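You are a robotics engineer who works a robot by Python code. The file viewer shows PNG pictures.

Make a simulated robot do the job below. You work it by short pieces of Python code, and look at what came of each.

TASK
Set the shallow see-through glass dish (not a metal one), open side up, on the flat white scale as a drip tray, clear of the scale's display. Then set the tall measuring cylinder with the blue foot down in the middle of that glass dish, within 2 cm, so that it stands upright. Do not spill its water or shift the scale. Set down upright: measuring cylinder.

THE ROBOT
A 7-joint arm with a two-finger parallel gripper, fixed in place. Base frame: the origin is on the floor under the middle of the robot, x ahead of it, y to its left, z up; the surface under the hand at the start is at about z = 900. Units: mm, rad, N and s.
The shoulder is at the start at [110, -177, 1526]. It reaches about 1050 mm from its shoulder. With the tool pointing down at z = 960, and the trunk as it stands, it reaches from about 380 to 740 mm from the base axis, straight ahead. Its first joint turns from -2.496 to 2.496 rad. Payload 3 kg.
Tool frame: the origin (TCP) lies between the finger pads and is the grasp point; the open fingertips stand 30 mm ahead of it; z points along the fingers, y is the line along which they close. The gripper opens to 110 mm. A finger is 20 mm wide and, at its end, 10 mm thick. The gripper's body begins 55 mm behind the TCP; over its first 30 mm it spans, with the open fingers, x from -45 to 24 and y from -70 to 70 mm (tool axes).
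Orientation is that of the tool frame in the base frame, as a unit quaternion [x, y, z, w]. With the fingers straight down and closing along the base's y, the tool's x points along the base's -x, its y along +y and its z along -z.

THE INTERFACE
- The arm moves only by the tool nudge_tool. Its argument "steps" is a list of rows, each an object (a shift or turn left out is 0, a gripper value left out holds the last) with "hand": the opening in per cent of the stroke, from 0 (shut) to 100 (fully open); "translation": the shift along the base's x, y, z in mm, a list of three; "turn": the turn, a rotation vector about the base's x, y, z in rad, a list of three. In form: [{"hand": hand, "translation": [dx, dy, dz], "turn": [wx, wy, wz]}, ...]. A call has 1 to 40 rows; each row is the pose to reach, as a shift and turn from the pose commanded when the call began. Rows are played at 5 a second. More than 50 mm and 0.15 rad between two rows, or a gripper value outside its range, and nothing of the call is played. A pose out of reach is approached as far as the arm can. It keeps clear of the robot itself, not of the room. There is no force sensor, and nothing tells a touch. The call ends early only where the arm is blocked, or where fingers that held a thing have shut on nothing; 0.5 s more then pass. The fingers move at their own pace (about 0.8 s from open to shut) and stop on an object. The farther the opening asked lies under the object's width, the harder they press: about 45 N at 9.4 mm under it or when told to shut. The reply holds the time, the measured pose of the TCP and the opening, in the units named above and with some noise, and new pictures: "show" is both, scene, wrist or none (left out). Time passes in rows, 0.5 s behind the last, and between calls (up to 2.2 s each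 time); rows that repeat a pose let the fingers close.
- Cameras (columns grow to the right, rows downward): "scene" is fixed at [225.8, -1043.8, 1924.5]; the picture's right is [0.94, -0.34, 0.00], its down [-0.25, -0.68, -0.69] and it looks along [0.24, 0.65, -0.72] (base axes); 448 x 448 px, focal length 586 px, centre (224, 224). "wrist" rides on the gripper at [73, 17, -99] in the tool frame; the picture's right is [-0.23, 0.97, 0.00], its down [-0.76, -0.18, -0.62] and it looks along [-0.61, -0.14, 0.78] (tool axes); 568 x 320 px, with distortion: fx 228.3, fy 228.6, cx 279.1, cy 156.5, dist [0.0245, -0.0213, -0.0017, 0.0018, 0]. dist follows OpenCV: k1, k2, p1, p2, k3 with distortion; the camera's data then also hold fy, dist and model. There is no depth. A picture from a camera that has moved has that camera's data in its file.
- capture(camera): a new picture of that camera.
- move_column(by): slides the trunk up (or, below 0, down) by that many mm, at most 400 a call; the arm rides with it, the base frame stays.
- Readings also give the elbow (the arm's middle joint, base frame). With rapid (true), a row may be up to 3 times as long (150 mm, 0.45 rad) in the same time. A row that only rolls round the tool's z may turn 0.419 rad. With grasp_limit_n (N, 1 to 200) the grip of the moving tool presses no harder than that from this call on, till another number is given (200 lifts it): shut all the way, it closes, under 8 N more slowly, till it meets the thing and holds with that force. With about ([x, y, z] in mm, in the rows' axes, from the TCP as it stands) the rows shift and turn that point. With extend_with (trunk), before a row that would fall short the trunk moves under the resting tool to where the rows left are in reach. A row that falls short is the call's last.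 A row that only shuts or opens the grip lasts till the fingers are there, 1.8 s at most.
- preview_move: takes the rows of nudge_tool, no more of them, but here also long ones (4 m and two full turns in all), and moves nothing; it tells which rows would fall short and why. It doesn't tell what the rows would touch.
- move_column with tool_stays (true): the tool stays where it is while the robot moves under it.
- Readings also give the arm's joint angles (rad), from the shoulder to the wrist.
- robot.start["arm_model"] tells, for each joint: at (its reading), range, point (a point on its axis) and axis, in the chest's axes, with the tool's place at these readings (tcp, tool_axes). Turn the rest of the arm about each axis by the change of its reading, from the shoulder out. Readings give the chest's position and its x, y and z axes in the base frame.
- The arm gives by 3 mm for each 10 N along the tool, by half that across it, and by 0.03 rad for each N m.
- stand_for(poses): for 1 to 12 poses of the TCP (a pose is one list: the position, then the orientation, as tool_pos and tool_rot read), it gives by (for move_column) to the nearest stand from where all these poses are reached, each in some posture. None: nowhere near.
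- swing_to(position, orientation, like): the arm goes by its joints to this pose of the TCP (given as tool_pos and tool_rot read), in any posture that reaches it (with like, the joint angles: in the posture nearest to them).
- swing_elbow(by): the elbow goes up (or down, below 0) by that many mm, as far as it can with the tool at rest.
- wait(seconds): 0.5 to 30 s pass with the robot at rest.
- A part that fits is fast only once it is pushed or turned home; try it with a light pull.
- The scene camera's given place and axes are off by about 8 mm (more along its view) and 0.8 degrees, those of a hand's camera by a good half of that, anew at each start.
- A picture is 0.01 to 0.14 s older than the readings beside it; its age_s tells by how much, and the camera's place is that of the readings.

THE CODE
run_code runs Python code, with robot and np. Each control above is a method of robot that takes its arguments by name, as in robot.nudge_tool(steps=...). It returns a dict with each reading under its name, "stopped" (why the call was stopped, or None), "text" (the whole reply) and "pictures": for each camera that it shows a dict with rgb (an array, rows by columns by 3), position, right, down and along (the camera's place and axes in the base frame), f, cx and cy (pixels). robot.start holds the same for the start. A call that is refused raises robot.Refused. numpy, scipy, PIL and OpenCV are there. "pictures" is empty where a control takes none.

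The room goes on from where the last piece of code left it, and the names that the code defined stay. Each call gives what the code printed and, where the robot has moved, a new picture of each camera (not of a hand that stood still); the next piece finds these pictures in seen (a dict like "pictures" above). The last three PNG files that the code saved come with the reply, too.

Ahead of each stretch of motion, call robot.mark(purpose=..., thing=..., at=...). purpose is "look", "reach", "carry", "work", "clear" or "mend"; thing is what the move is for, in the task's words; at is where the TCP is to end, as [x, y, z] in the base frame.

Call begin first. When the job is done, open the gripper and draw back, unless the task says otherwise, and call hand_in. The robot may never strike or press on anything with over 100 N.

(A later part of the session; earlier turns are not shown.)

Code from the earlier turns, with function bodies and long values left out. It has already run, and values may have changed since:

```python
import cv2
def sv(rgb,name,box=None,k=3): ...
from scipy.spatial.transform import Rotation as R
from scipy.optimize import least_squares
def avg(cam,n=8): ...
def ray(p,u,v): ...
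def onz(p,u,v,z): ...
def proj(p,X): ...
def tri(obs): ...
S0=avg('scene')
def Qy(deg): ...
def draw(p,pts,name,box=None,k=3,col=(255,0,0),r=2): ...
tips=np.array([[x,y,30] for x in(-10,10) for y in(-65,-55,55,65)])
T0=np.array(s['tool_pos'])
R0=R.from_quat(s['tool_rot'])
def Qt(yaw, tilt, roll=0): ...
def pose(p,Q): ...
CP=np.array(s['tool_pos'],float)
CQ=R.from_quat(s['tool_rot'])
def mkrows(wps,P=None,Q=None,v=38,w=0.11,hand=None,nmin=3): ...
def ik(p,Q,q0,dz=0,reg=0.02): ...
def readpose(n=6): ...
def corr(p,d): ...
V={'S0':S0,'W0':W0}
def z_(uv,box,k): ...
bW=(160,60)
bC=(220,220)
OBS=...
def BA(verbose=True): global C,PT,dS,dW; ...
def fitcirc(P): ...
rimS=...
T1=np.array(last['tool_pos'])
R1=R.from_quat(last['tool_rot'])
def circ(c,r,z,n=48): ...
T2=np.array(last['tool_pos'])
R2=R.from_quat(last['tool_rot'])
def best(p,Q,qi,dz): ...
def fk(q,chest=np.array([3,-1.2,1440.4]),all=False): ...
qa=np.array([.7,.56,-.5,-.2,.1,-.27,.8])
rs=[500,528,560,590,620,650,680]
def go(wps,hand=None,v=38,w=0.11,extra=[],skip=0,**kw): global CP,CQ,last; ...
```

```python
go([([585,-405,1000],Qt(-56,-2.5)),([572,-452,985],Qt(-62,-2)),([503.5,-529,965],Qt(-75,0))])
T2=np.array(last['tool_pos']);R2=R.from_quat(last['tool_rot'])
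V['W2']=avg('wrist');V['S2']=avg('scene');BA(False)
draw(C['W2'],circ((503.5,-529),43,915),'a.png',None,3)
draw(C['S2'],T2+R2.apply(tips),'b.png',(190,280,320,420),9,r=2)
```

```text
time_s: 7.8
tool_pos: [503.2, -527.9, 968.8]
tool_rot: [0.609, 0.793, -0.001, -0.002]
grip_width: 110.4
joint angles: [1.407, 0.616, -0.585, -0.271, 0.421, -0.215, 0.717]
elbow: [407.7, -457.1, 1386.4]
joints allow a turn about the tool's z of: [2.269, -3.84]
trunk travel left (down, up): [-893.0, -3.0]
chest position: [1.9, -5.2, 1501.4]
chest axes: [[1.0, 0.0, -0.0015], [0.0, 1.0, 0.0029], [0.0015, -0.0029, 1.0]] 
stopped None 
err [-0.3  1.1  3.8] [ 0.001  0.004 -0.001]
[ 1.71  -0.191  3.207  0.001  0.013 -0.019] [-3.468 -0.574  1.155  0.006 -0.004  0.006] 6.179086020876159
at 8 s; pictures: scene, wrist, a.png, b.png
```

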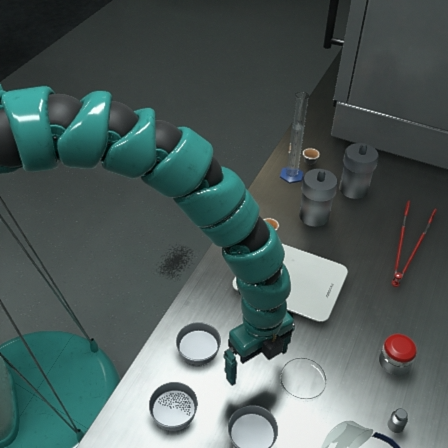

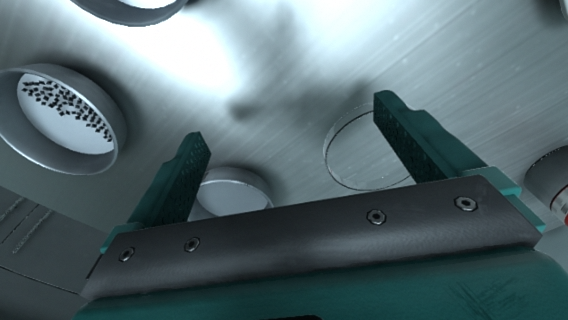

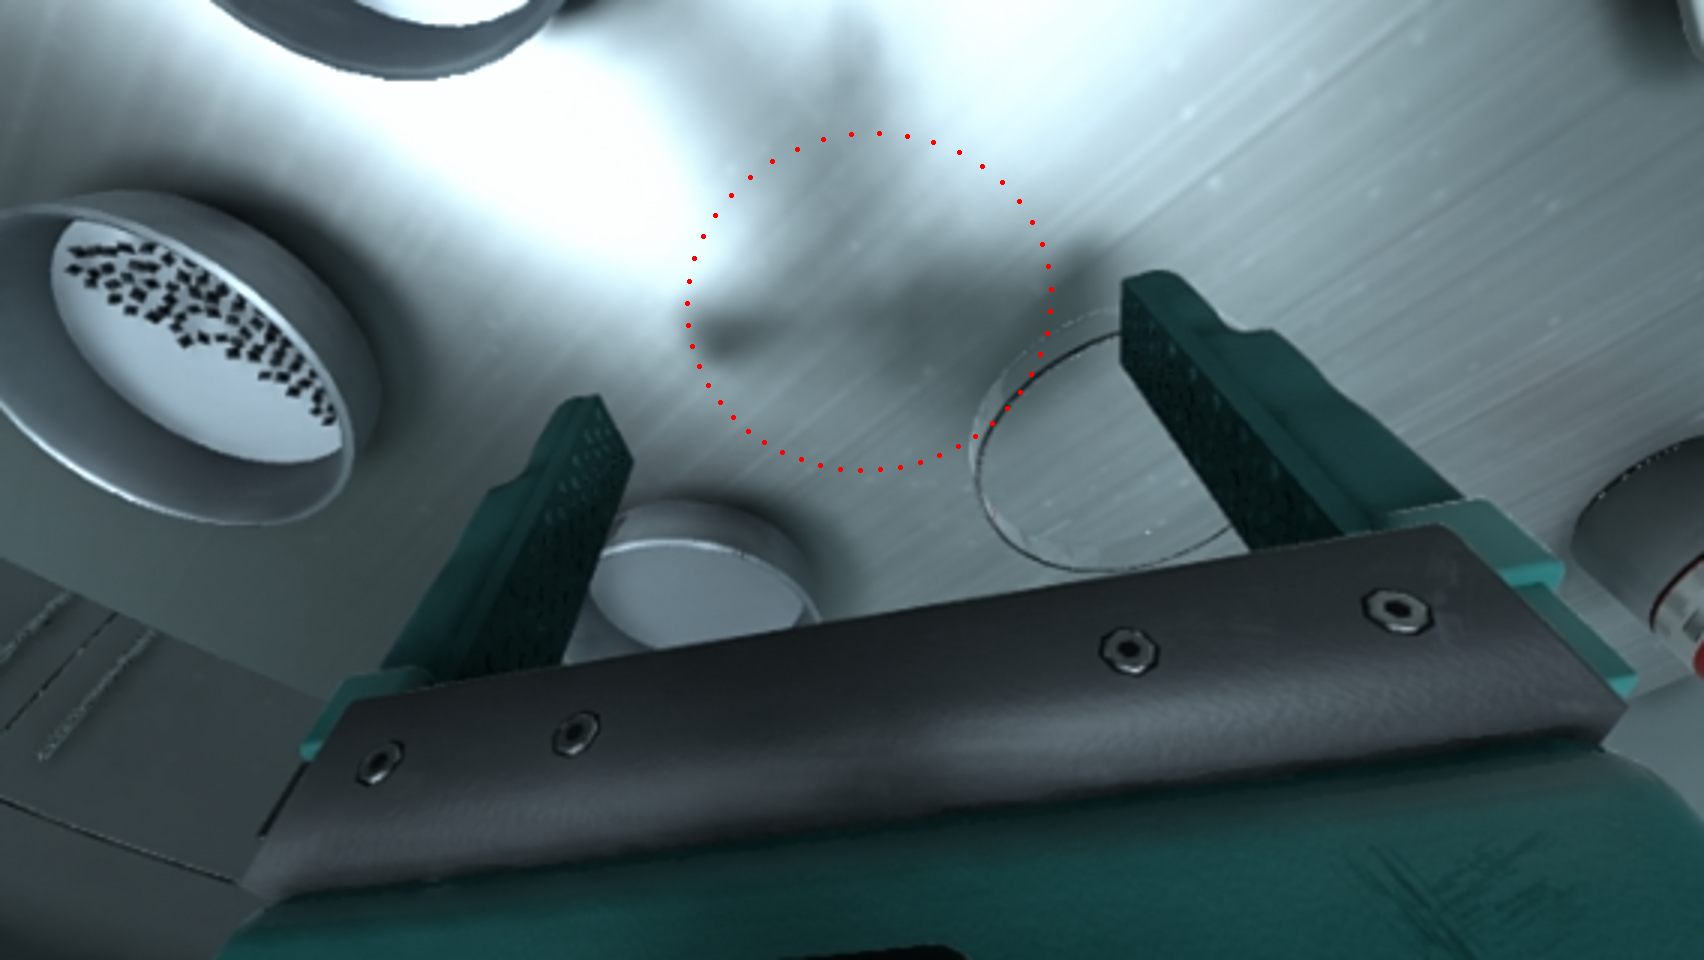

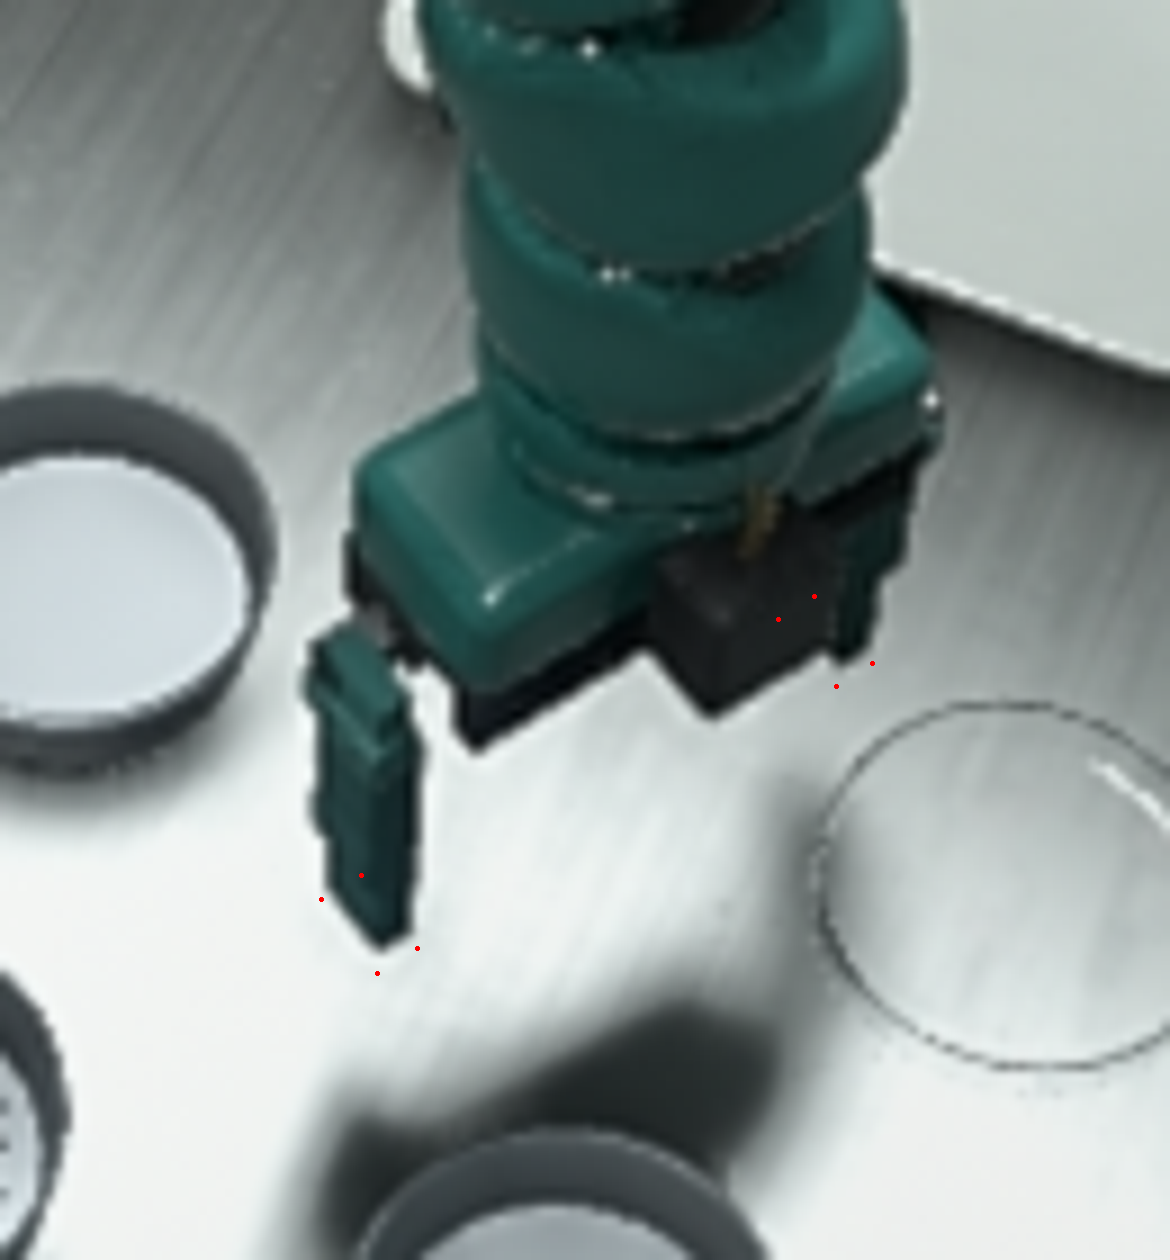

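```python
d=np.abs(V['S2']['rgb']-S0['rgb']).max(2)
sv(np.clip(d*4,0,255),'c.png',k=2.5)
S3=avg('scene',4);print(np.abs(S3['rgb']-V['S2']['rgb']).max())
sv(V['S2']['rgb'],'a.png',(265,345,345,415),14)
sv(V['W2']['rgb'],'b.png',(305,85,435,205),9)
```

```text
2.25
at 8 s; pictures: c.png, a.png, b.png
```

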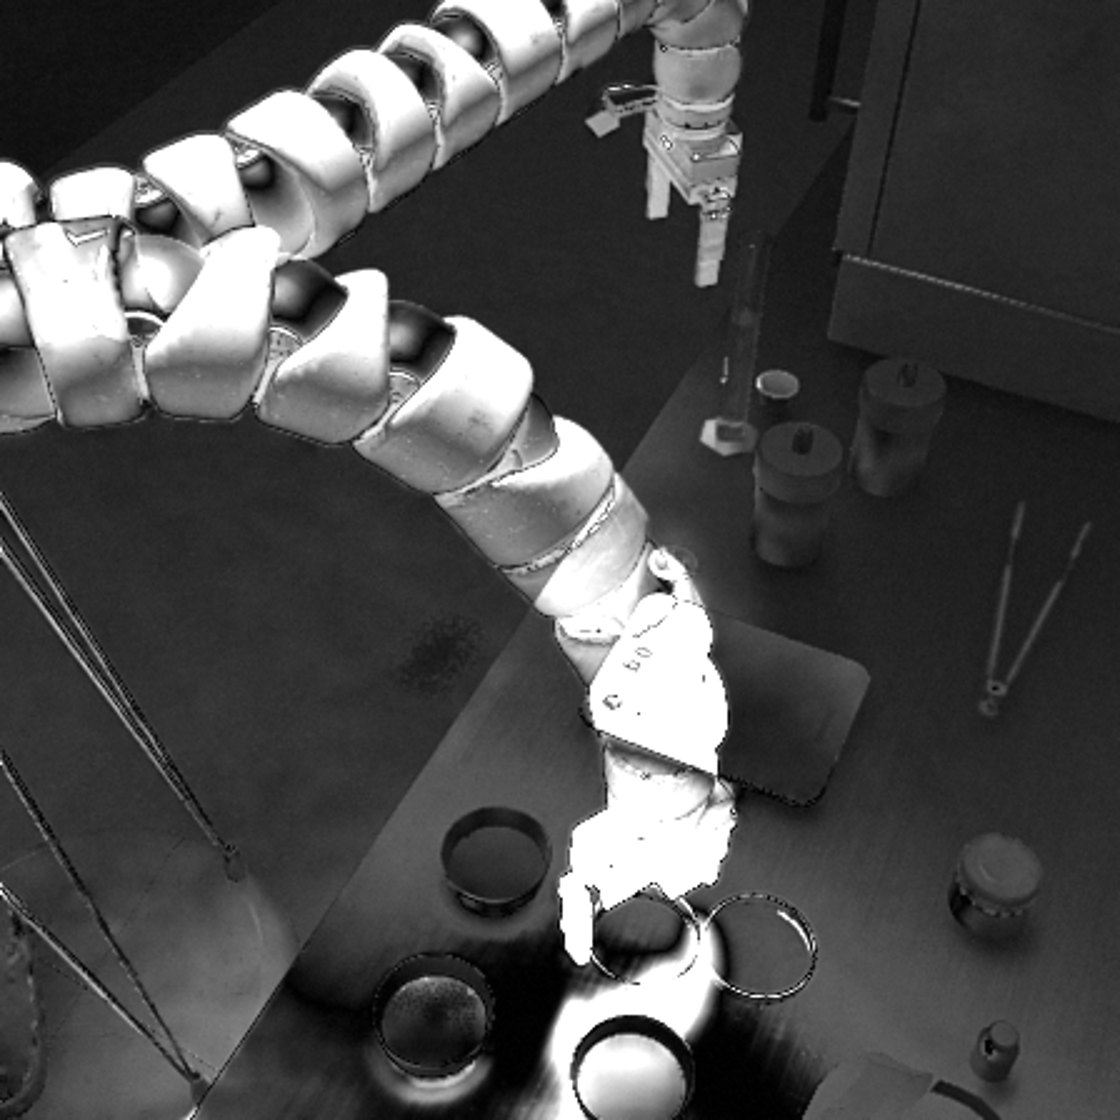

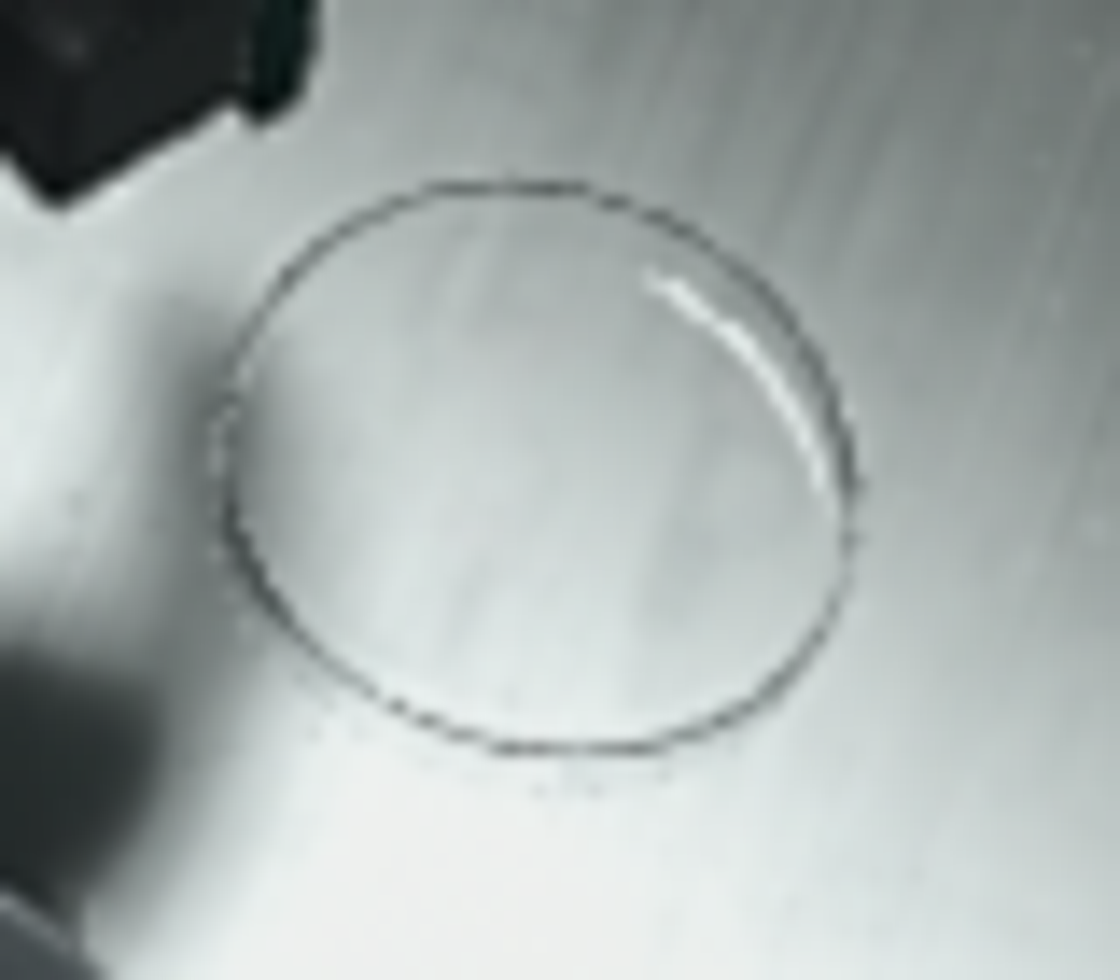

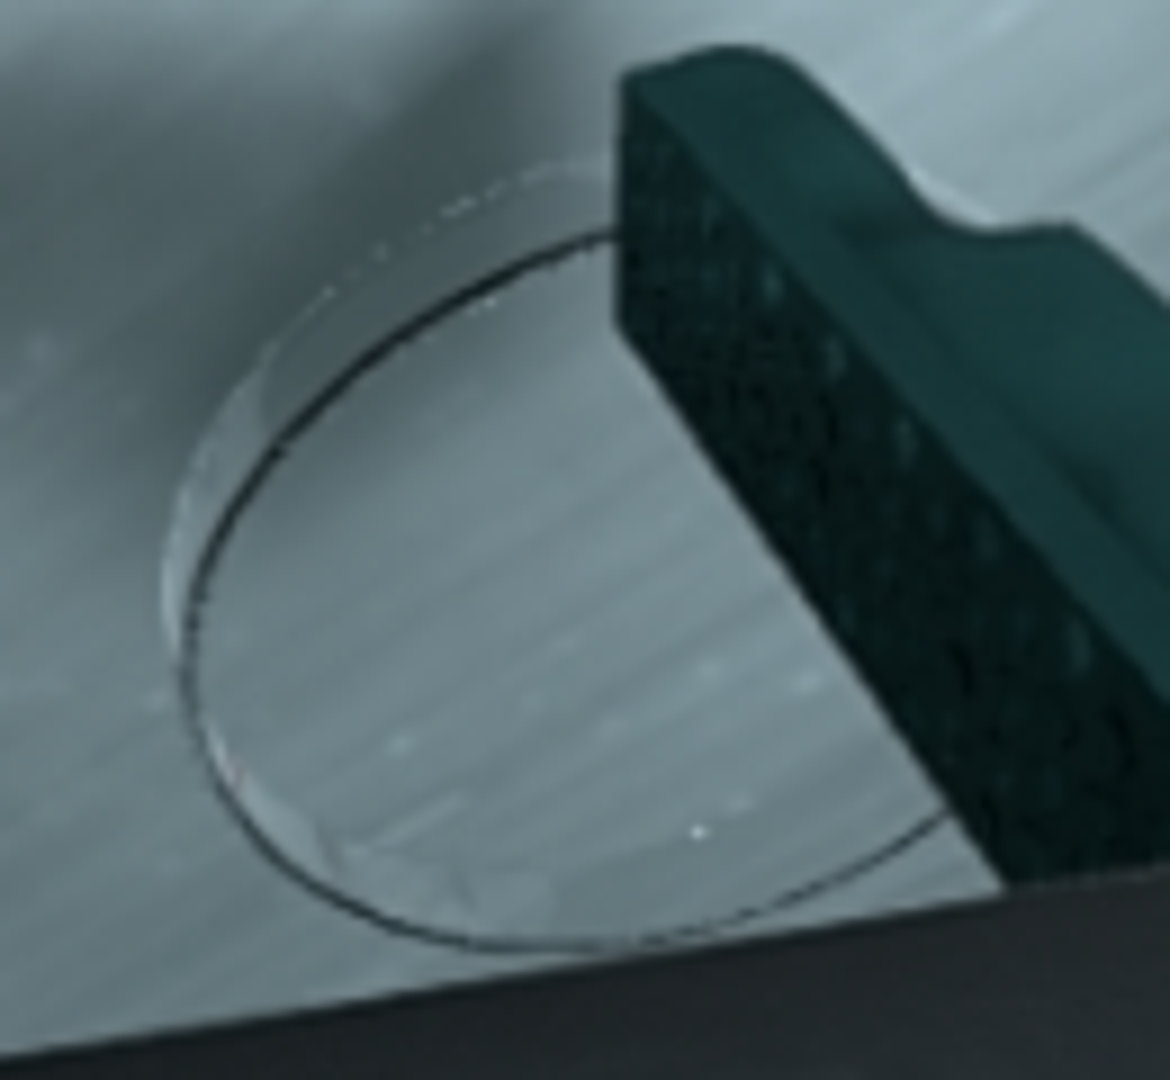

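```python
TP={'0':(T0,R0),'1':(T1,R1),'2':(T2,R2)}
OBS['spot']['W1']=(1416/3,63/3)
CIR={
 'dish0':{'S0':rimS,'W1':[z_(u,(110,120),10) for u in [(680,273),(600,243),(450,226),(340,244),(260,285),(203,365),(184,450),(205,545),(270,637),(340,703),(965,502),(991,585),(975,685),(920,757),(865,790)]]},
 'dish':{'S2':[z_(u,(265,345),14) for u in [(520,187),(400,204),(300,267),(248,340),(222,440),(236,530),(290,625),(400,706),(510,748),(630,749),(760,704),(830,620),(850,480),(820,370),(750,275),(660,219)]],
         'W2':[z_(u,(305,85),9) for u in [(605,237),(520,268),(420,324),(340,387),(270,461),(215,550),(189,650),(205,750),(260,840),(350,906),(450,941),(560,949),(700,931),(820,889),(930,823)]]},
 'm1':{'S1':[z_(u,(170,270),9) for u in [(258,472),(150,500),(85,562),(58,640),(78,718),(140,779),(250,805),(350,782),(428,715),(456,635),(430,552),(360,495)]],
       'W1':[(u/3,v/3) for u,v in [(4,90),(20,165),(70,240),(160,307),(270,338),(345,307),(368,240),(345,155),(290,70),(220,5),(25,15)]],
       'W2':[(u/3,v/3) for u,v in [(220,3),(300,53),(410,78),(500,58),(550,15)]]},
 'm2':{'S0':[(u/3,v/3) for u,v in [(523,1148),(470,1168),(449,1215),(470,1262),(520,1280),(572,1258),(592,1212),(573,1167)]],
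       'W2':[(u/3,v/3) for u,v in [(50,209),(150,234),(250,296),(320,372),(350,450),(325,502),(245,523),(130,497),(50,450),(3,405)]]},
}
FT=[]  # view, sx, sy, outer, uv, sigma
for (sx,sy),uv in [((1,-1),(236,429)),((-1,-1),(309,563)),((1,1),(1284,203)),((-1,1),(1282,366))]: FT.append(('W0',sx,sy,0,z_(uv,bW,6),.5))
for (sx,sy,o),uv in [((1,1,0),(301,577)),((-1,1,0),(369,566)),((1,-1,1),(499,847)),((-1,-1,1),(570,833))]: FT.append(('S0',sx,sy,o,z_(uv,(230,30),10),.6))
for (sx,sy,o),uv in [((1,-1,1),(722,341)),((-1,-1,1),(792,381))]: FT.append(('S1',sx,sy,o,z_(uv,(170,270),9),.6))
for (sx,sy,o),uv in [((-1,-1,0),(410,934)),((-1,1,0),(840,667)),((-1,-1,1),(381,953)),((-1,1,1),(867,651)),((1,-1,1),(327,886))]: FT.append(('S2',sx,sy,o,z_(uv,(190,280),9),.6))
def rays(p,uvs):
    uvs=np.array(uvs,float)
    if 'dist' in p:
        K=np.array([[p['f'],0,p['cx']],[0,p['fy'],p['cy']],[0,0,1]]);xy=cv2.undistortPoints(uvs[:,None],K,np.array(p['dist']))[:,0]
    else: xy=(uvs-[p['cx'],p['cy']])/p['f']
    return xy[:,:1]*p['right']+xy[:,1:]*p['down']+p['along']
def onzs(p,uvs,z):
    d=rays(p,uvs);return p['position']+d*((z-p['position'][2])/d[:,2:])
def BA2(verbose=True):
    global dS,dW,PT,C,CC,DP
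    names=list(OBS);cn=list(CIR);ks=list(TP)
    c0=[]
    for n in cn:
        v=list(CIR[n])[0];c,r,e=fitcirc(onzs(corr(V[v],dS if v[0]=='S' else dW),CIR[n][v],920));c0+=[*c,r,920]
    x0=np.r_[dS,dW,[9.5,30,63,29],np.zeros(12*len(ks)),c0,np.concatenate([tri([(V[v],*uv) for v,uv in OBS[n].items()])[0] for n in names])]
    a=16;b=a+12*len(ks);e=b+4*len(cn)
    def cams(x): return {k:corr(p,x[:6] if k[0]=='S' else x[6:12]+x[a:b].reshape(-1,12)[ks.index(k[1:]),:6]) for k,p in V.items()}
    def res(x,out=None):
        C=cams(x);N=x[a:b].reshape(-1,12)
        r=[x[:6]/[6,6,10,.01,.01,.01],x[6:12]/[3.5,3.5,5,.006,.006,.006],(x[12:16]-[9.7,30,63,29])/[.5,.7,1.5,1.5],(N/([.7]*3+[.002]*3+[.7]*3+[.002]*3)).ravel()]
        for i,n in enumerate(names):
            for v,uv in OBS[n].items(): r.append((proj(C[v],x[e+3*i:e+3+3*i])[0]-uv)/(0.4 if v[0]=='S' else 0.7))
        for i,n in enumerate(cn):
            cx,cy,rr,z=x[b+4*i:b+4*i+4]
            for v,uv in CIR[n].items():
                dd=np.linalg.norm(onzs(C[v],uv,z)[:,:2]-[cx,cy],axis=1)-rr;r.append(dd/(1.3 if v[0]=='S' else .8))
                if out: print(n,v,dd.mean().round(2),dd.std().round(2))
        for v,sx,sy,o,uv,sg in FT:
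            T,Rr=TP[v[1:]];nn=N[ks.index(v[1:]),6:]
            X=T+nn[:3]+(R.from_rotvec(nn[3:])*Rr).apply([sx*x[12],sy*(x[14] if o else 55.1),x[15] if o else x[13]])
            r.append((proj(C[v],X)[0]-uv)/sg)
            if out: print(v,(r[-1]*sg).round(1),end=' ')
        return np.concatenate(r)
    o=least_squares(res,x0,x_scale='jac',loss='soft_l1',f_scale=2)
    x=o.x;dS=x[:6];dW=x[6:12];sd=np.sqrt(np.diag(np.linalg.inv(o.jac.T@o.jac)));C=cams(x)
    PT={n:x[e+3*i:e+3+3*i] for i,n in enumerate(names)};CC={n:x[b+4*i:b+4*i+4] for i,n in enumerate(cn)};DP=x[a:b].reshape(-1,12)
    print(dS,dW,x[12:16],o.cost)
    for i,n in enumerate(cn): print(n,CC[n].round(1),sd[b+4*i:b+4*i+4].round(1))
    for i,n in enumerate(names): print(n,PT[n].round(1),sd[e+3*i:e+3+3*i].round(1),{v:(proj(C[v],PT[n])[0]-uv).round(1).tolist() for v,uv in OBS[n].items()})
    if verbose: res(x,True);print();print(DP)
BA2()
botW=[z_(u,(305,85),9) for u in [(550,167),(460,207),(380,252),(328,294),(255,368),(190,478),(163,580)]]
for z in [897,900,903,906]:
    print(z,(np.linalg.norm(onzs(C['W2'],botW,z)[:,:2]-CC['dish'][:2],axis=1)).round(1))
```

```text
[ 7.66   3.315 -4.251  0.002  0.007 -0.016] [-3.969  0.718 -0.216  0.016  0.006  0.007] [ 9.352 29.73  64.335 30.376] 30.84394754218278
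dish0 [ 503.8 -531.5   43.4  911.5] [0.8 0.9 0.2 1.5]
dish [ 583.9 -569.5   43.5  910.7] [0.9 1.  0.3 1.5]
m1 [ 417.3 -431.2   44.   923.2] [0.8 0.9 0.3 1.5]
m2 [ 331.9 -544.4   43.7  922.6] [1.1 1.  0.3 1.6]
cup1 [ 675.1 -181.7  923.6] [1.1 1.2 1.6] {'S0': [-0.0, 0.0], 'W0': [-0.0, 0.1]}
cup2 [886.4  30.3 924. ] [1.9 1.6 2.4] {'S0': [-0.0, 0.0], 'W0': [0.0, 0.0]}
water [ 814.1   -8.3 1056.2] [1.3 1.  1.7] {'S0': [-0.4, 0.3], 'W0': [0.1, 0.6]}
spot [ 685.4 -295.7  917.1] [1.1 1.1 1.6] {'S0': [0.1, 0.3], 'W0': [-0.0, -0.6], 'W1': [0.3, 0.1]}
footc [796.5 -36.5 902. ] [1.5 1.3 2.1] {'S0': [-0.0, 0.0], 'W0': [0.0, 0.1]}
footd [781.3  -6.3 903.2] [1.5 1.3 2.2] {'S0': [0.2, -0.1], 'W0': [-0.0, -0.3]}
lid [ 802.  -166.7 1019.7] [1.1 1.2 1.5] {'S0': [-0.1, 0.1], 'W0': [0.0, 0.3]}
dish0 S0 -0.14 0.77
dish0 W1 0.04 0.28
dish S2 -0.15 0.52
dish W2 0.06 0.26
m1 S1 -0.52 0.62
m1 W1 0.11 0.67
m1 W2 0.29 0.27
m2 S0 -0.24 0.4
m2 W2 0.07 0.26
W0 [0.4 0.1] W0 [-0.1  0. ] W0 [-0.1 -0.3] W0 [-0.4  0.2] S0 [ 0.2 -0.3] S0 [ 0.4 -0.5] S0 [-0.4 -0.2] S0 [-0.2 -0.2] S1 [ 0.  -0.1] S1 [0.2 0.1] S2 [ 0.8 -0.6] S2 [-0.6  0.2] S2 [-0.1  0. ] S2 [ 0.1 -0.2] S2 [ 0.2 -0.1] 
[[-0.631  0.142  0.929 -0.    -0.001  0.    -0.472  0.45   0.208  0.
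   0.     0.   ]
 [-0.112  0.334 -0.237  0.     0.     0.    -0.128  0.104  0.025  0.
   0.    -0.   ]
 [ 0.596 -0.46  -0.591  0.001  0.001  0.    -0.437 -0.322 -0.234 -0.
  -0.    -0.   ]]
897 [43.6 43.3 43.5 43.4 43.6 43.7 44.3]
900 [45.3 45.1 45.3 45.1 45.1 44.9 44.9]
903 [47.  46.9 47.1 46.9 46.7 46.1 45.6]
906 [48.8 48.7 48.9 48.7 48.3 47.3 46.4]
at 8 s; pictures: none, as the robot has not moved
```

```python
def snap(k):
    TP[k]=(np.array(last['tool_pos']),R.from_quat(last['tool_rot']))
    V['W'+k]=avg('wrist');V['S'+k]=avg('scene')
    C['W'+k]=corr(V['W'+k],dW);C['S'+k]=corr(V['S'+k],dS)
robot.mark(purpose='reach',thing='glass dish',at=[584,-569.5,932])
go([([568,-562,962],Qt(-63,0)),([584,-570,950],Qt(-60,0))],v=30)
snap('3')
draw(C['W3'],circ(CC['dish'][:2],43.5,910.7),'a.png',(170,30,430,210),6)
draw(C['S3'],TP['3'][0]+TP['3'][1].apply(tips),'b.png',(240,290,360,420),9,r=2)
```

```text
time_s: 9.4
tool_pos: [581.3, -568.6, 953.4]
tool_rot: [0.502, 0.865, 0.002, -0.001]
grip_width: 110.4
joint angles: [1.215, 0.468, -0.344, -0.086, -0.119, -0.367, 0.571]
elbow: [422.6, -484.3, 1317.2]
joints allow a turn about the tool's z of: [2.793, -3.491]
trunk travel left (down, up): [-893.0, -3.0]
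chest position: [2.2, -5.4, 1501.4]
chest axes: [[1.0, -0.0002, -0.0017], [0.0002, 1.0, 0.003], [0.0017, -0.003, 1.0]] 
stopped None 
err [-2.7  1.4  3.4] [ 0.004 -0.    -0.004]
at 9 s; pictures: scene, wrist, a.png, b.png
```

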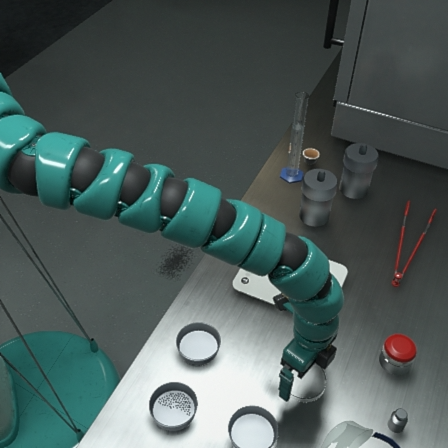

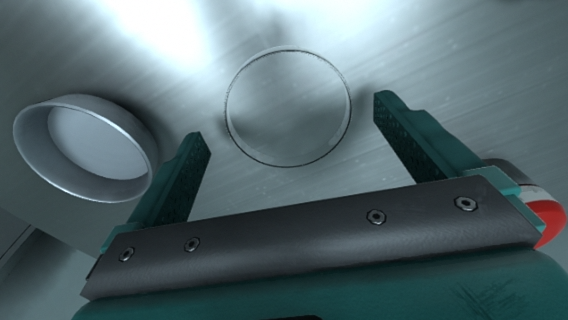

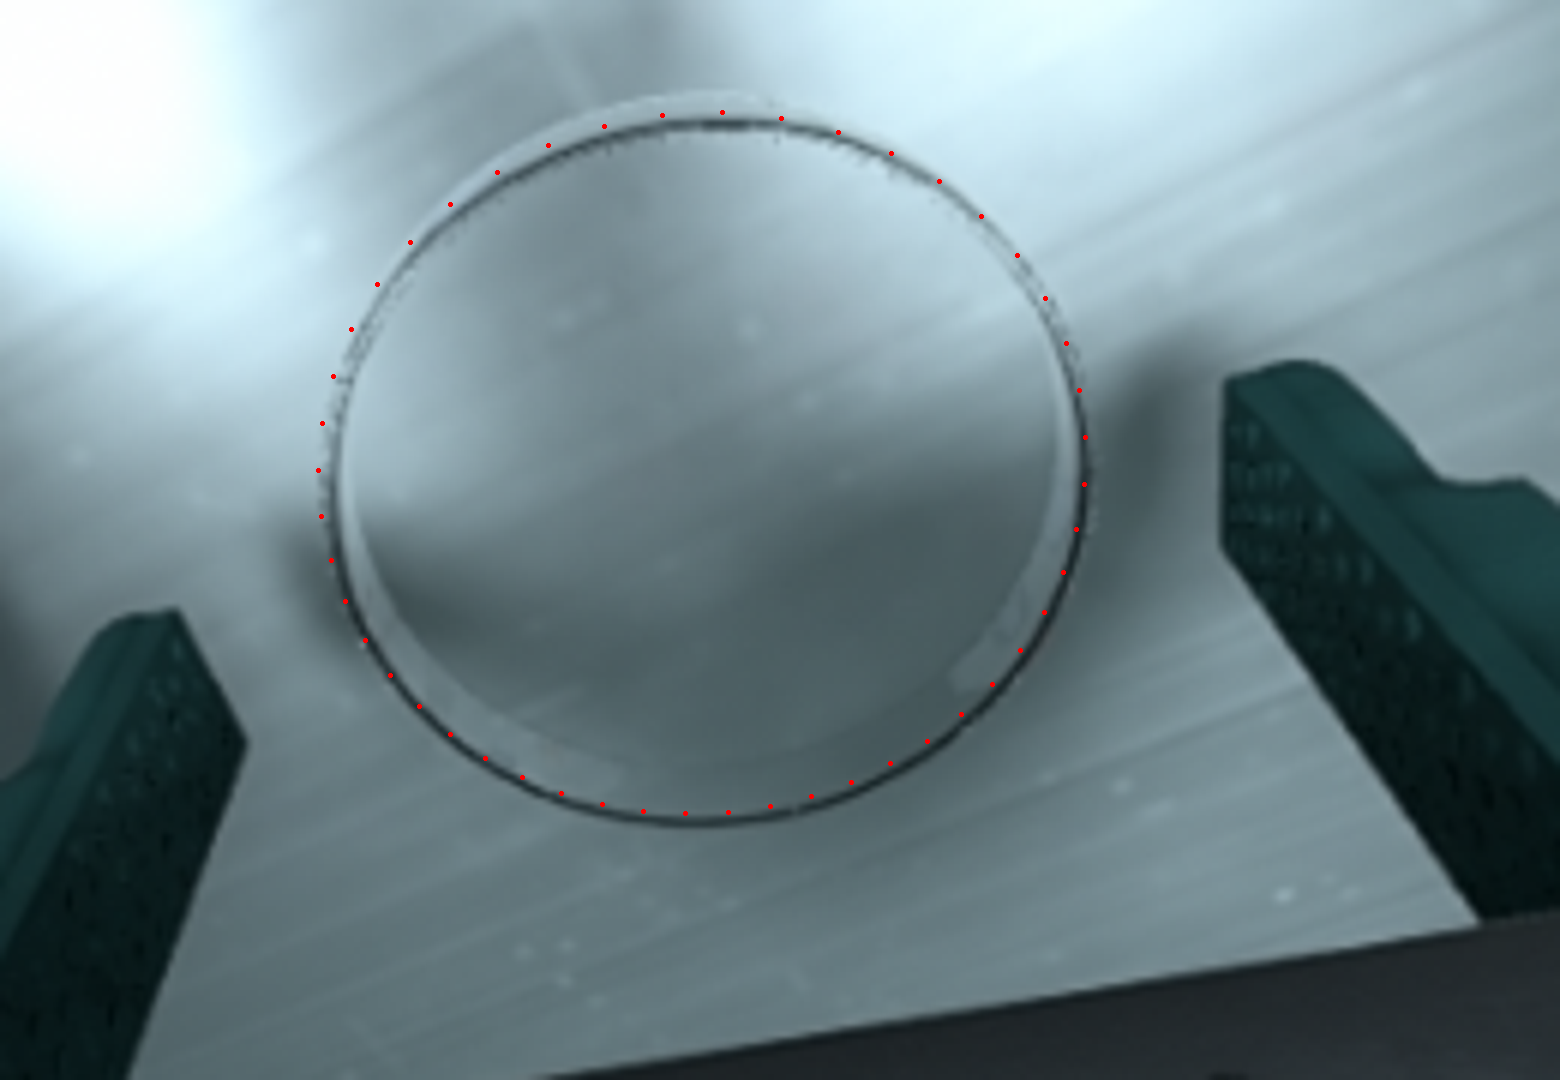

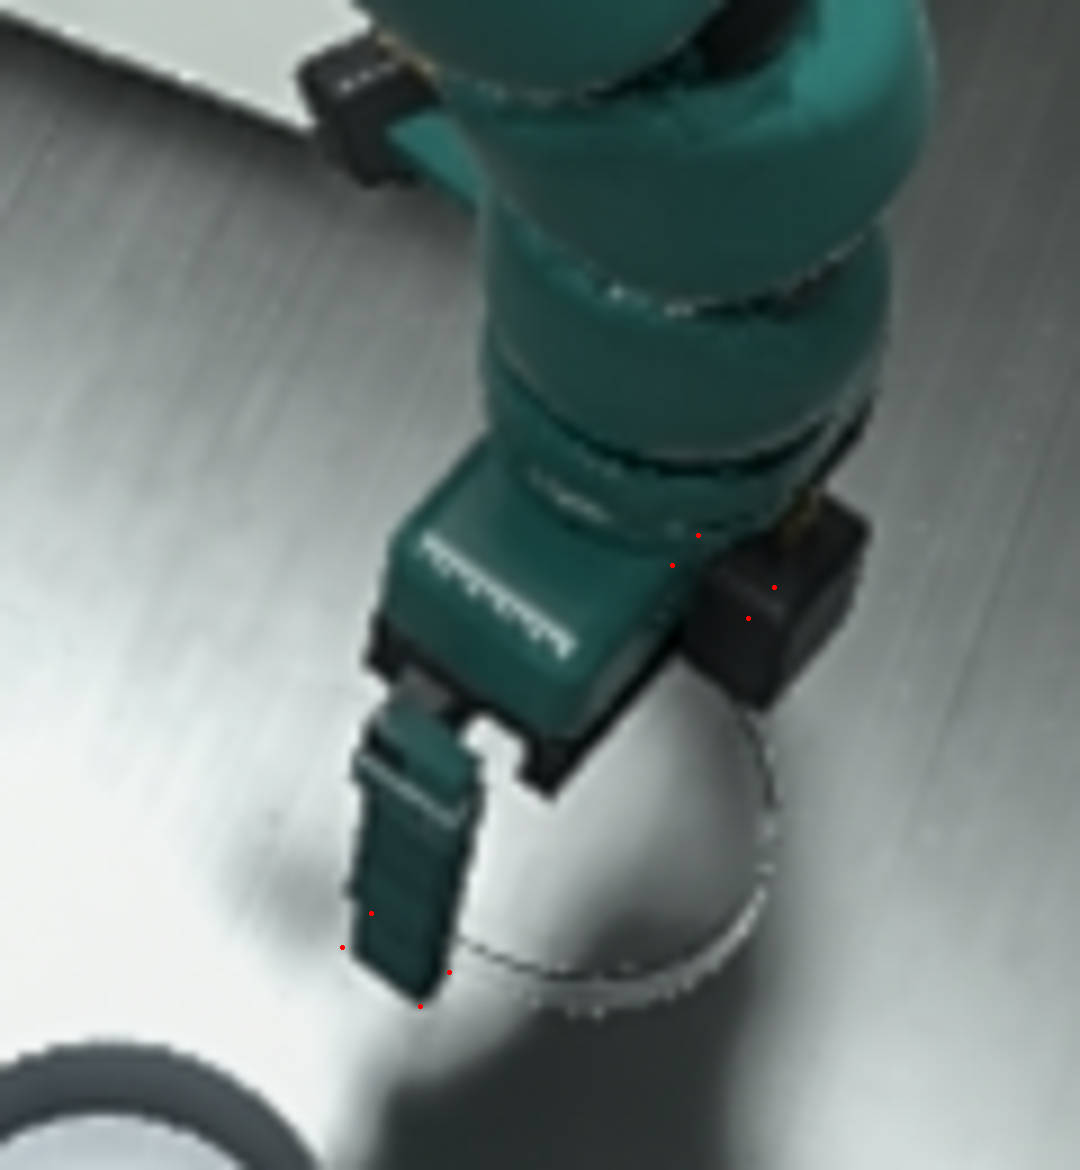

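```python
CIR['dish']['W3']=[z_(u,(170,30),6) for u in [(720,124),(600,139),(500,185),(420,252),(358,350),(334,470),(345,590),(400,688),(490,763),(600,810),(710,822),(830,800),(950,735),(1040,632),(1083,510),(1080,390),(1020,262),(935,182),(830,136)]]
for (sx,sy,o),uv in [((1,-1,1),(352,950)),((-1,-1,1),(423,1004))]: FT.append(('S3',sx,sy,o,z_(uv,(240,290),9),.6))
BA2(False)
print(DP)
for k in TP:
    p=V['W'+k];M=np.stack([p['right'],p['down'],p['along']],1)
    print(k,TP[k][1].inv().apply(p['position']-TP[k][0]),(TP[k][1].inv()*R.from_matrix(M)).as_rotvec())
for z in [896,898,900]:
    print(z,(np.linalg.norm(onzs(C['W2'],botW,z)[:,:2]-CC['dish'][:2],axis=1)).round(1))
zs=PT['spot'][2]
for n,u in dict(d1=(283,262),d2=(357,289),d3=(277,436),d4=(200,408),btn=(200,484),c1=(318,125),c2=(1043,378),c3=(845,836),c4=(75,540)).items(): print(n,onz(C['S0'],*z_(u,bC,8),zs))
```

```text
[ 7.923  3.085 -4.086  0.002  0.007 -0.016] [-4.331  0.596 -0.479  0.017  0.006  0.007] [ 9.339 29.726 64.255 30.398] 33.043546645850746
dish0 [ 503.7 -531.3   43.4  911.5] [0.8 0.9 0.2 1.4]
dish [ 583.9 -569.4   43.5  910.7] [0.8 0.8 0.3 1.4]
m1 [ 417.1 -431.1   44.   923.3] [0.8 0.8 0.3 1.5]
m2 [ 331.8 -544.3   43.7  922.6] [1.  0.9 0.3 1.5]
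cup1 [ 674.9 -181.6  923.6] [1.1 1.2 1.6] {'S0': [-0.0, 0.0], 'W0': [-0.0, 0.1]}
cup2 [886.2  30.5 923.9] [1.9 1.5 2.4] {'S0': [-0.0, 0.0], 'W0': [0.0, 0.0]}
water [ 813.9   -8.3 1056.2] [1.3 1.  1.7] {'S0': [-0.4, 0.3], 'W0': [0.1, 0.6]}
spot [ 685.3 -295.4  917.1] [1.1 1.1 1.6] {'S0': [0.0, 0.2], 'W0': [0.0, -0.6], 'W1': [0.3, 0.1]}
footc [796.3 -36.4 901.9] [1.5 1.3 2.1] {'S0': [-0.0, 0.0], 'W0': [0.0, 0.1]}
footd [781.   -6.2 903.2] [1.5 1.3 2.2] {'S0': [0.2, -0.1], 'W0': [-0.0, -0.3]}
lid [ 801.9 -166.6 1019.6] [1.  1.2 1.5] {'S0': [-0.1, 0.1], 'W0': [0.0, 0.3]}
[[-0.511  0.264  1.092 -0.    -0.001  0.    -0.636  0.401  0.204  0.
   0.     0.   ]
 [-0.042  0.459 -0.143  0.     0.     0.    -0.185  0.138  0.03   0.
   0.    -0.   ]
 [ 0.788 -0.251 -0.563  0.001  0.002  0.    -0.498 -0.249 -0.207 -0.
  -0.    -0.   ]
 [-0.321 -0.445 -0.208  0.001 -0.    -0.     0.245 -0.211 -0.025 -0.
  -0.     0.   ]]
0 [ 74.598  17.5   -99.051] [-0.479 -0.603  1.722]
1 [ 74.122  16.112 -97.787] [-0.475 -0.603  1.725]
2 [ 73.908  14.64  -97.215] [-0.479 -0.607  1.724]
3 [ 72.024  16.538 -98.491] [-0.479 -0.603  1.724]
896 [43.1 42.7 43.  42.8 43.1 43.4 44.1]
898 [44.2 44.  44.2 44.  44.1 44.1 44.5]
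900 [45.4 45.2 45.4 45.2 45.2 44.9 44.9]
d1 [ 613.159 -246.251  917.082]
d2 [ 629.317 -262.56   917.082]
d3 [ 587.797 -305.16   917.082]
d4 [ 571.239 -288.917  917.082]
btn [ 561.548 -314.024  917.082]
c1 [ 642.828 -199.813  917.082]
c2 [ 799.137 -355.472  917.082]
c3 [ 677.212 -475.715  917.082]
c4 [ 522.528 -321.063  917.082]
at 9 s; pictures: none, as the robot has not moved
```

```python
go([([585.5,-570.5,928.5],Qt(-60,0))],v=20,extra=[100,0],grasp_limit_n=18)
snap('4')
draw(C['W4'],circ(CC['dish'][:2],43.5,910.7),'a.png',(170,30,430,210),6)
sv(V['S4']['rgb'],'b.png',(240,290,360,420),8)
```

```text
time_s: 12.3
tool_pos: [585.3, -570.4, 929.8]
tool_rot: [0.499, 0.867, 0.0, -0.001]
grip_width: 86.1
joint angles: [1.136, 0.429, -0.286, -0.045, -0.168, -0.386, 0.529]
elbow: [424.5, -478.4, 1285.6]
joints allow a turn about the tool's z of: [2.618, -3.491]
trunk travel left (down, up): [-893.0, -3.0]
chest position: [2.0, -5.2, 1501.4]
chest axes: [[1.0, -0.0001, -0.0015], [0.0001, 1.0, 0.0029], [0.0015, -0.0029, 1.0]] 
stopped None 
err [-0.2  0.1  1.3] [0.001 0.002 0.003]
at 12 s; pictures: scene, wrist, a.png, b.png
```

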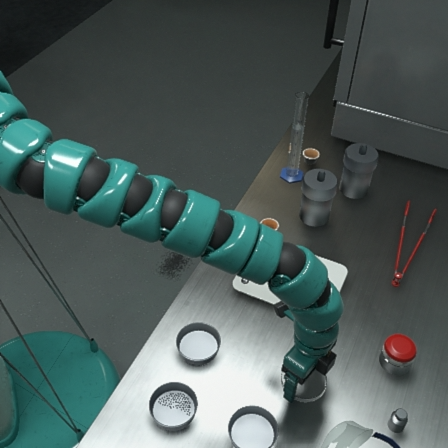

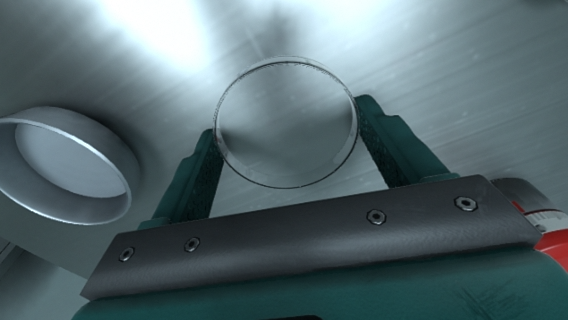

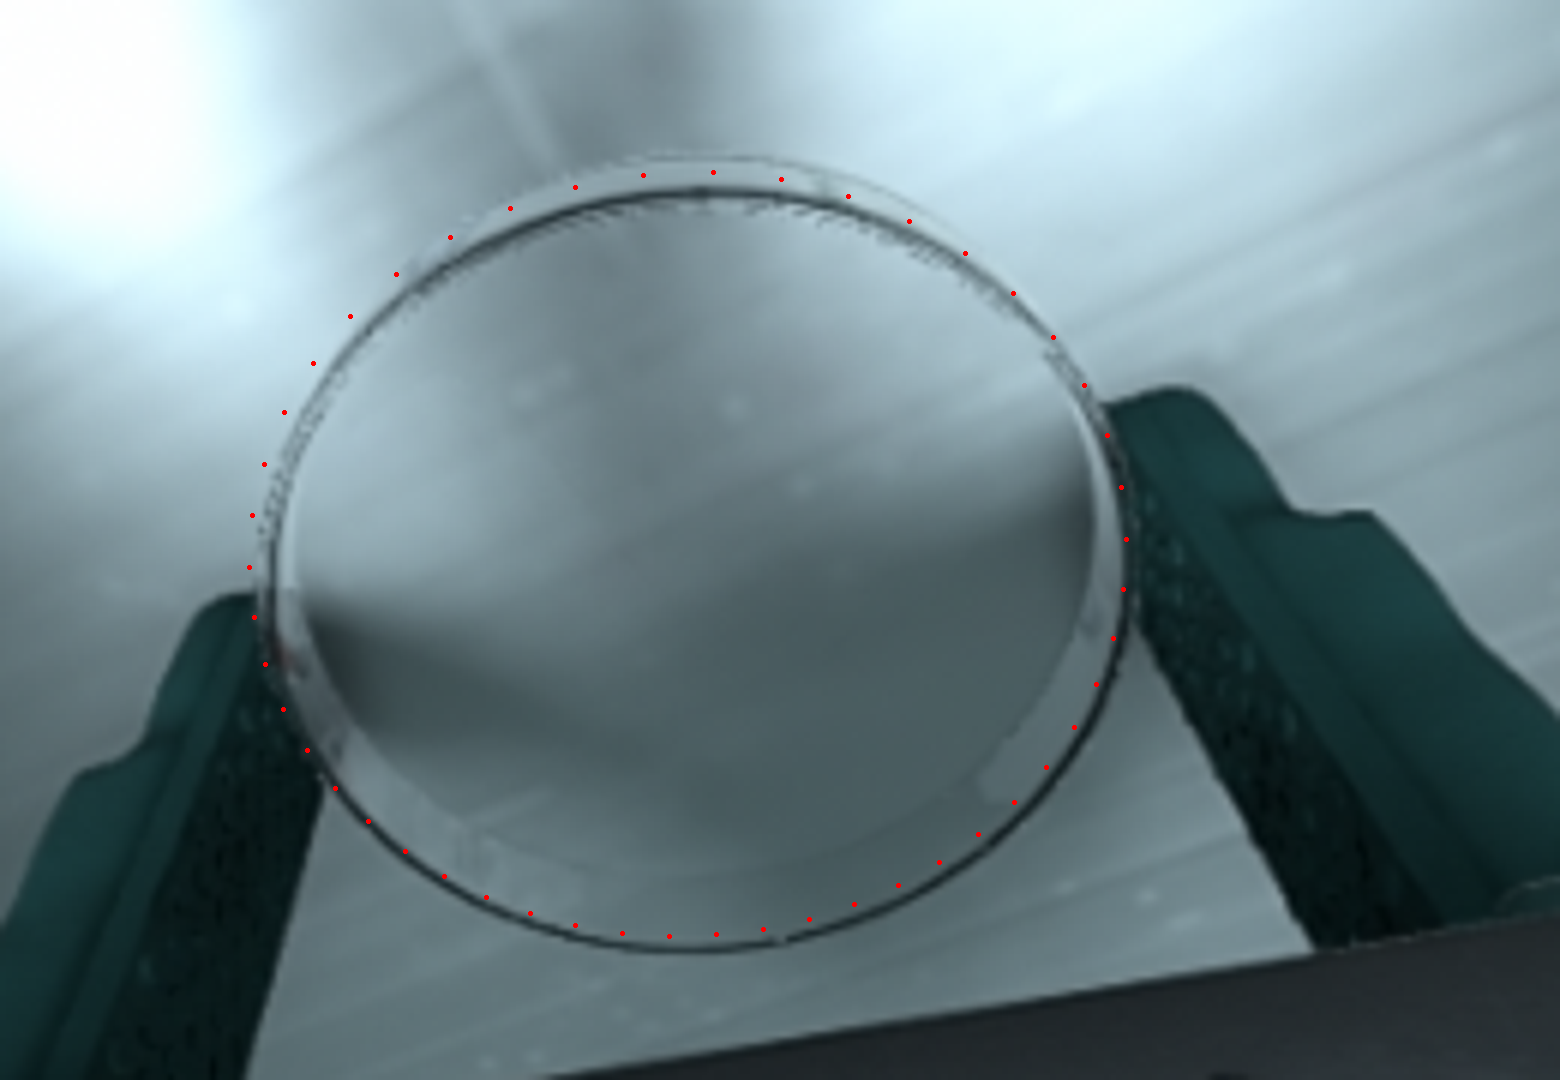

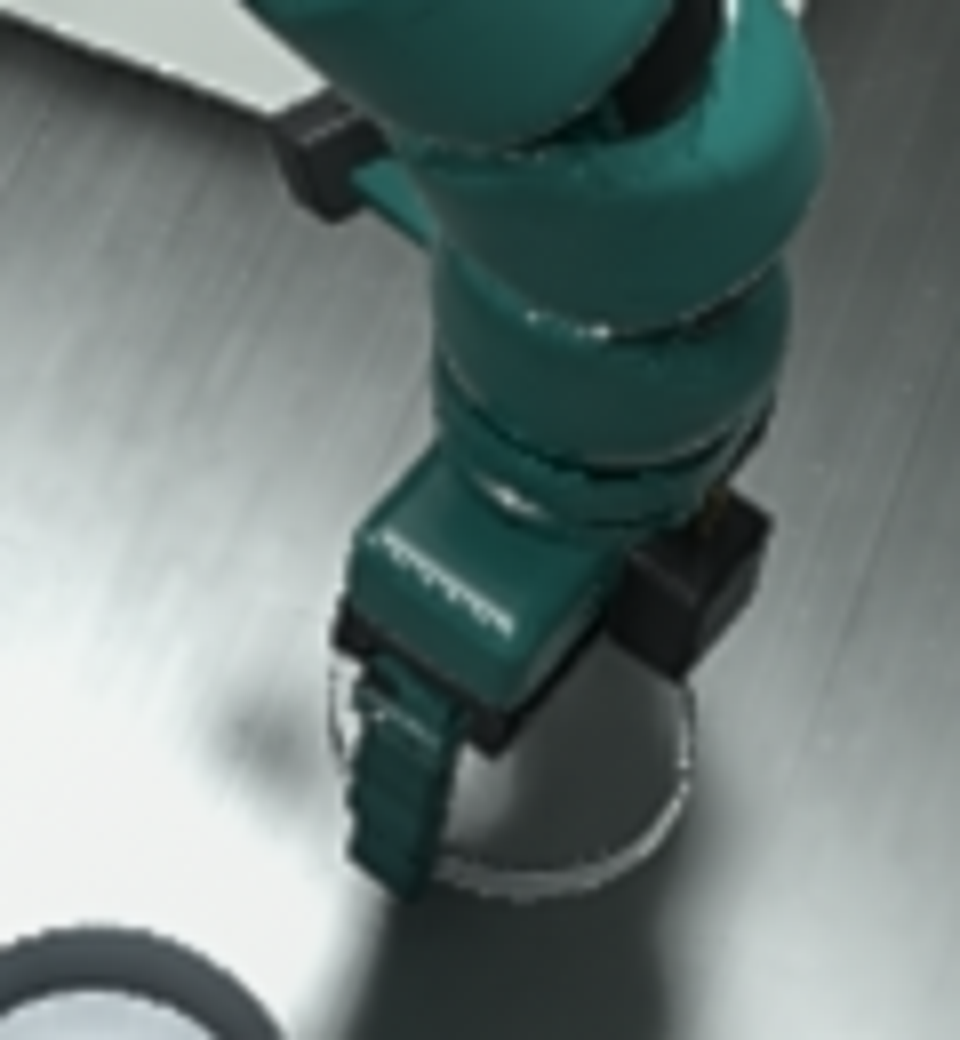

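```python
robot.mark(purpose='carry',thing='glass dish',at=[673,-350,949])
go([([586,-568,955],Qt(-60,0)),([612,-505,982],Qt(-56,0)),([664,-375,978],Qt(-46,0)),([673,-350,957],Qt(-45,0))],v=30)
snap('5')
draw(C['W5'],[PT['spot']],'a.png',None,3)
sv(V['S5']['rgb'],'b.png',(220,210,360,340),8)
```

```text
time_s: 15.1
tool_pos: [669.0, -349.1, 956.9]
tool_rot: [0.384, 0.923, -0.003, 0.001]
grip_width: 86.1
joint angles: [1.044, 0.469, -0.492, -0.098, -0.159, -0.365, 0.794]
elbow: [490.5, -343.8, 1316.8]
joints allow a turn about the tool's z of: [2.269, -3.665]
trunk travel left (down, up): [-893.0, -3.0]
chest position: [3.2, -2.8, 1496.5]
chest axes: [[1.0, 0.0, -0.002], [0.0, 1.0, 0.0023], [0.002, -0.0023, 1.0]] 
stopped None 
err [-4.   0.9 -0.1] [-0.006  0.    -0.003]
at 15 s; pictures: scene, wrist, a.png, b.png
```

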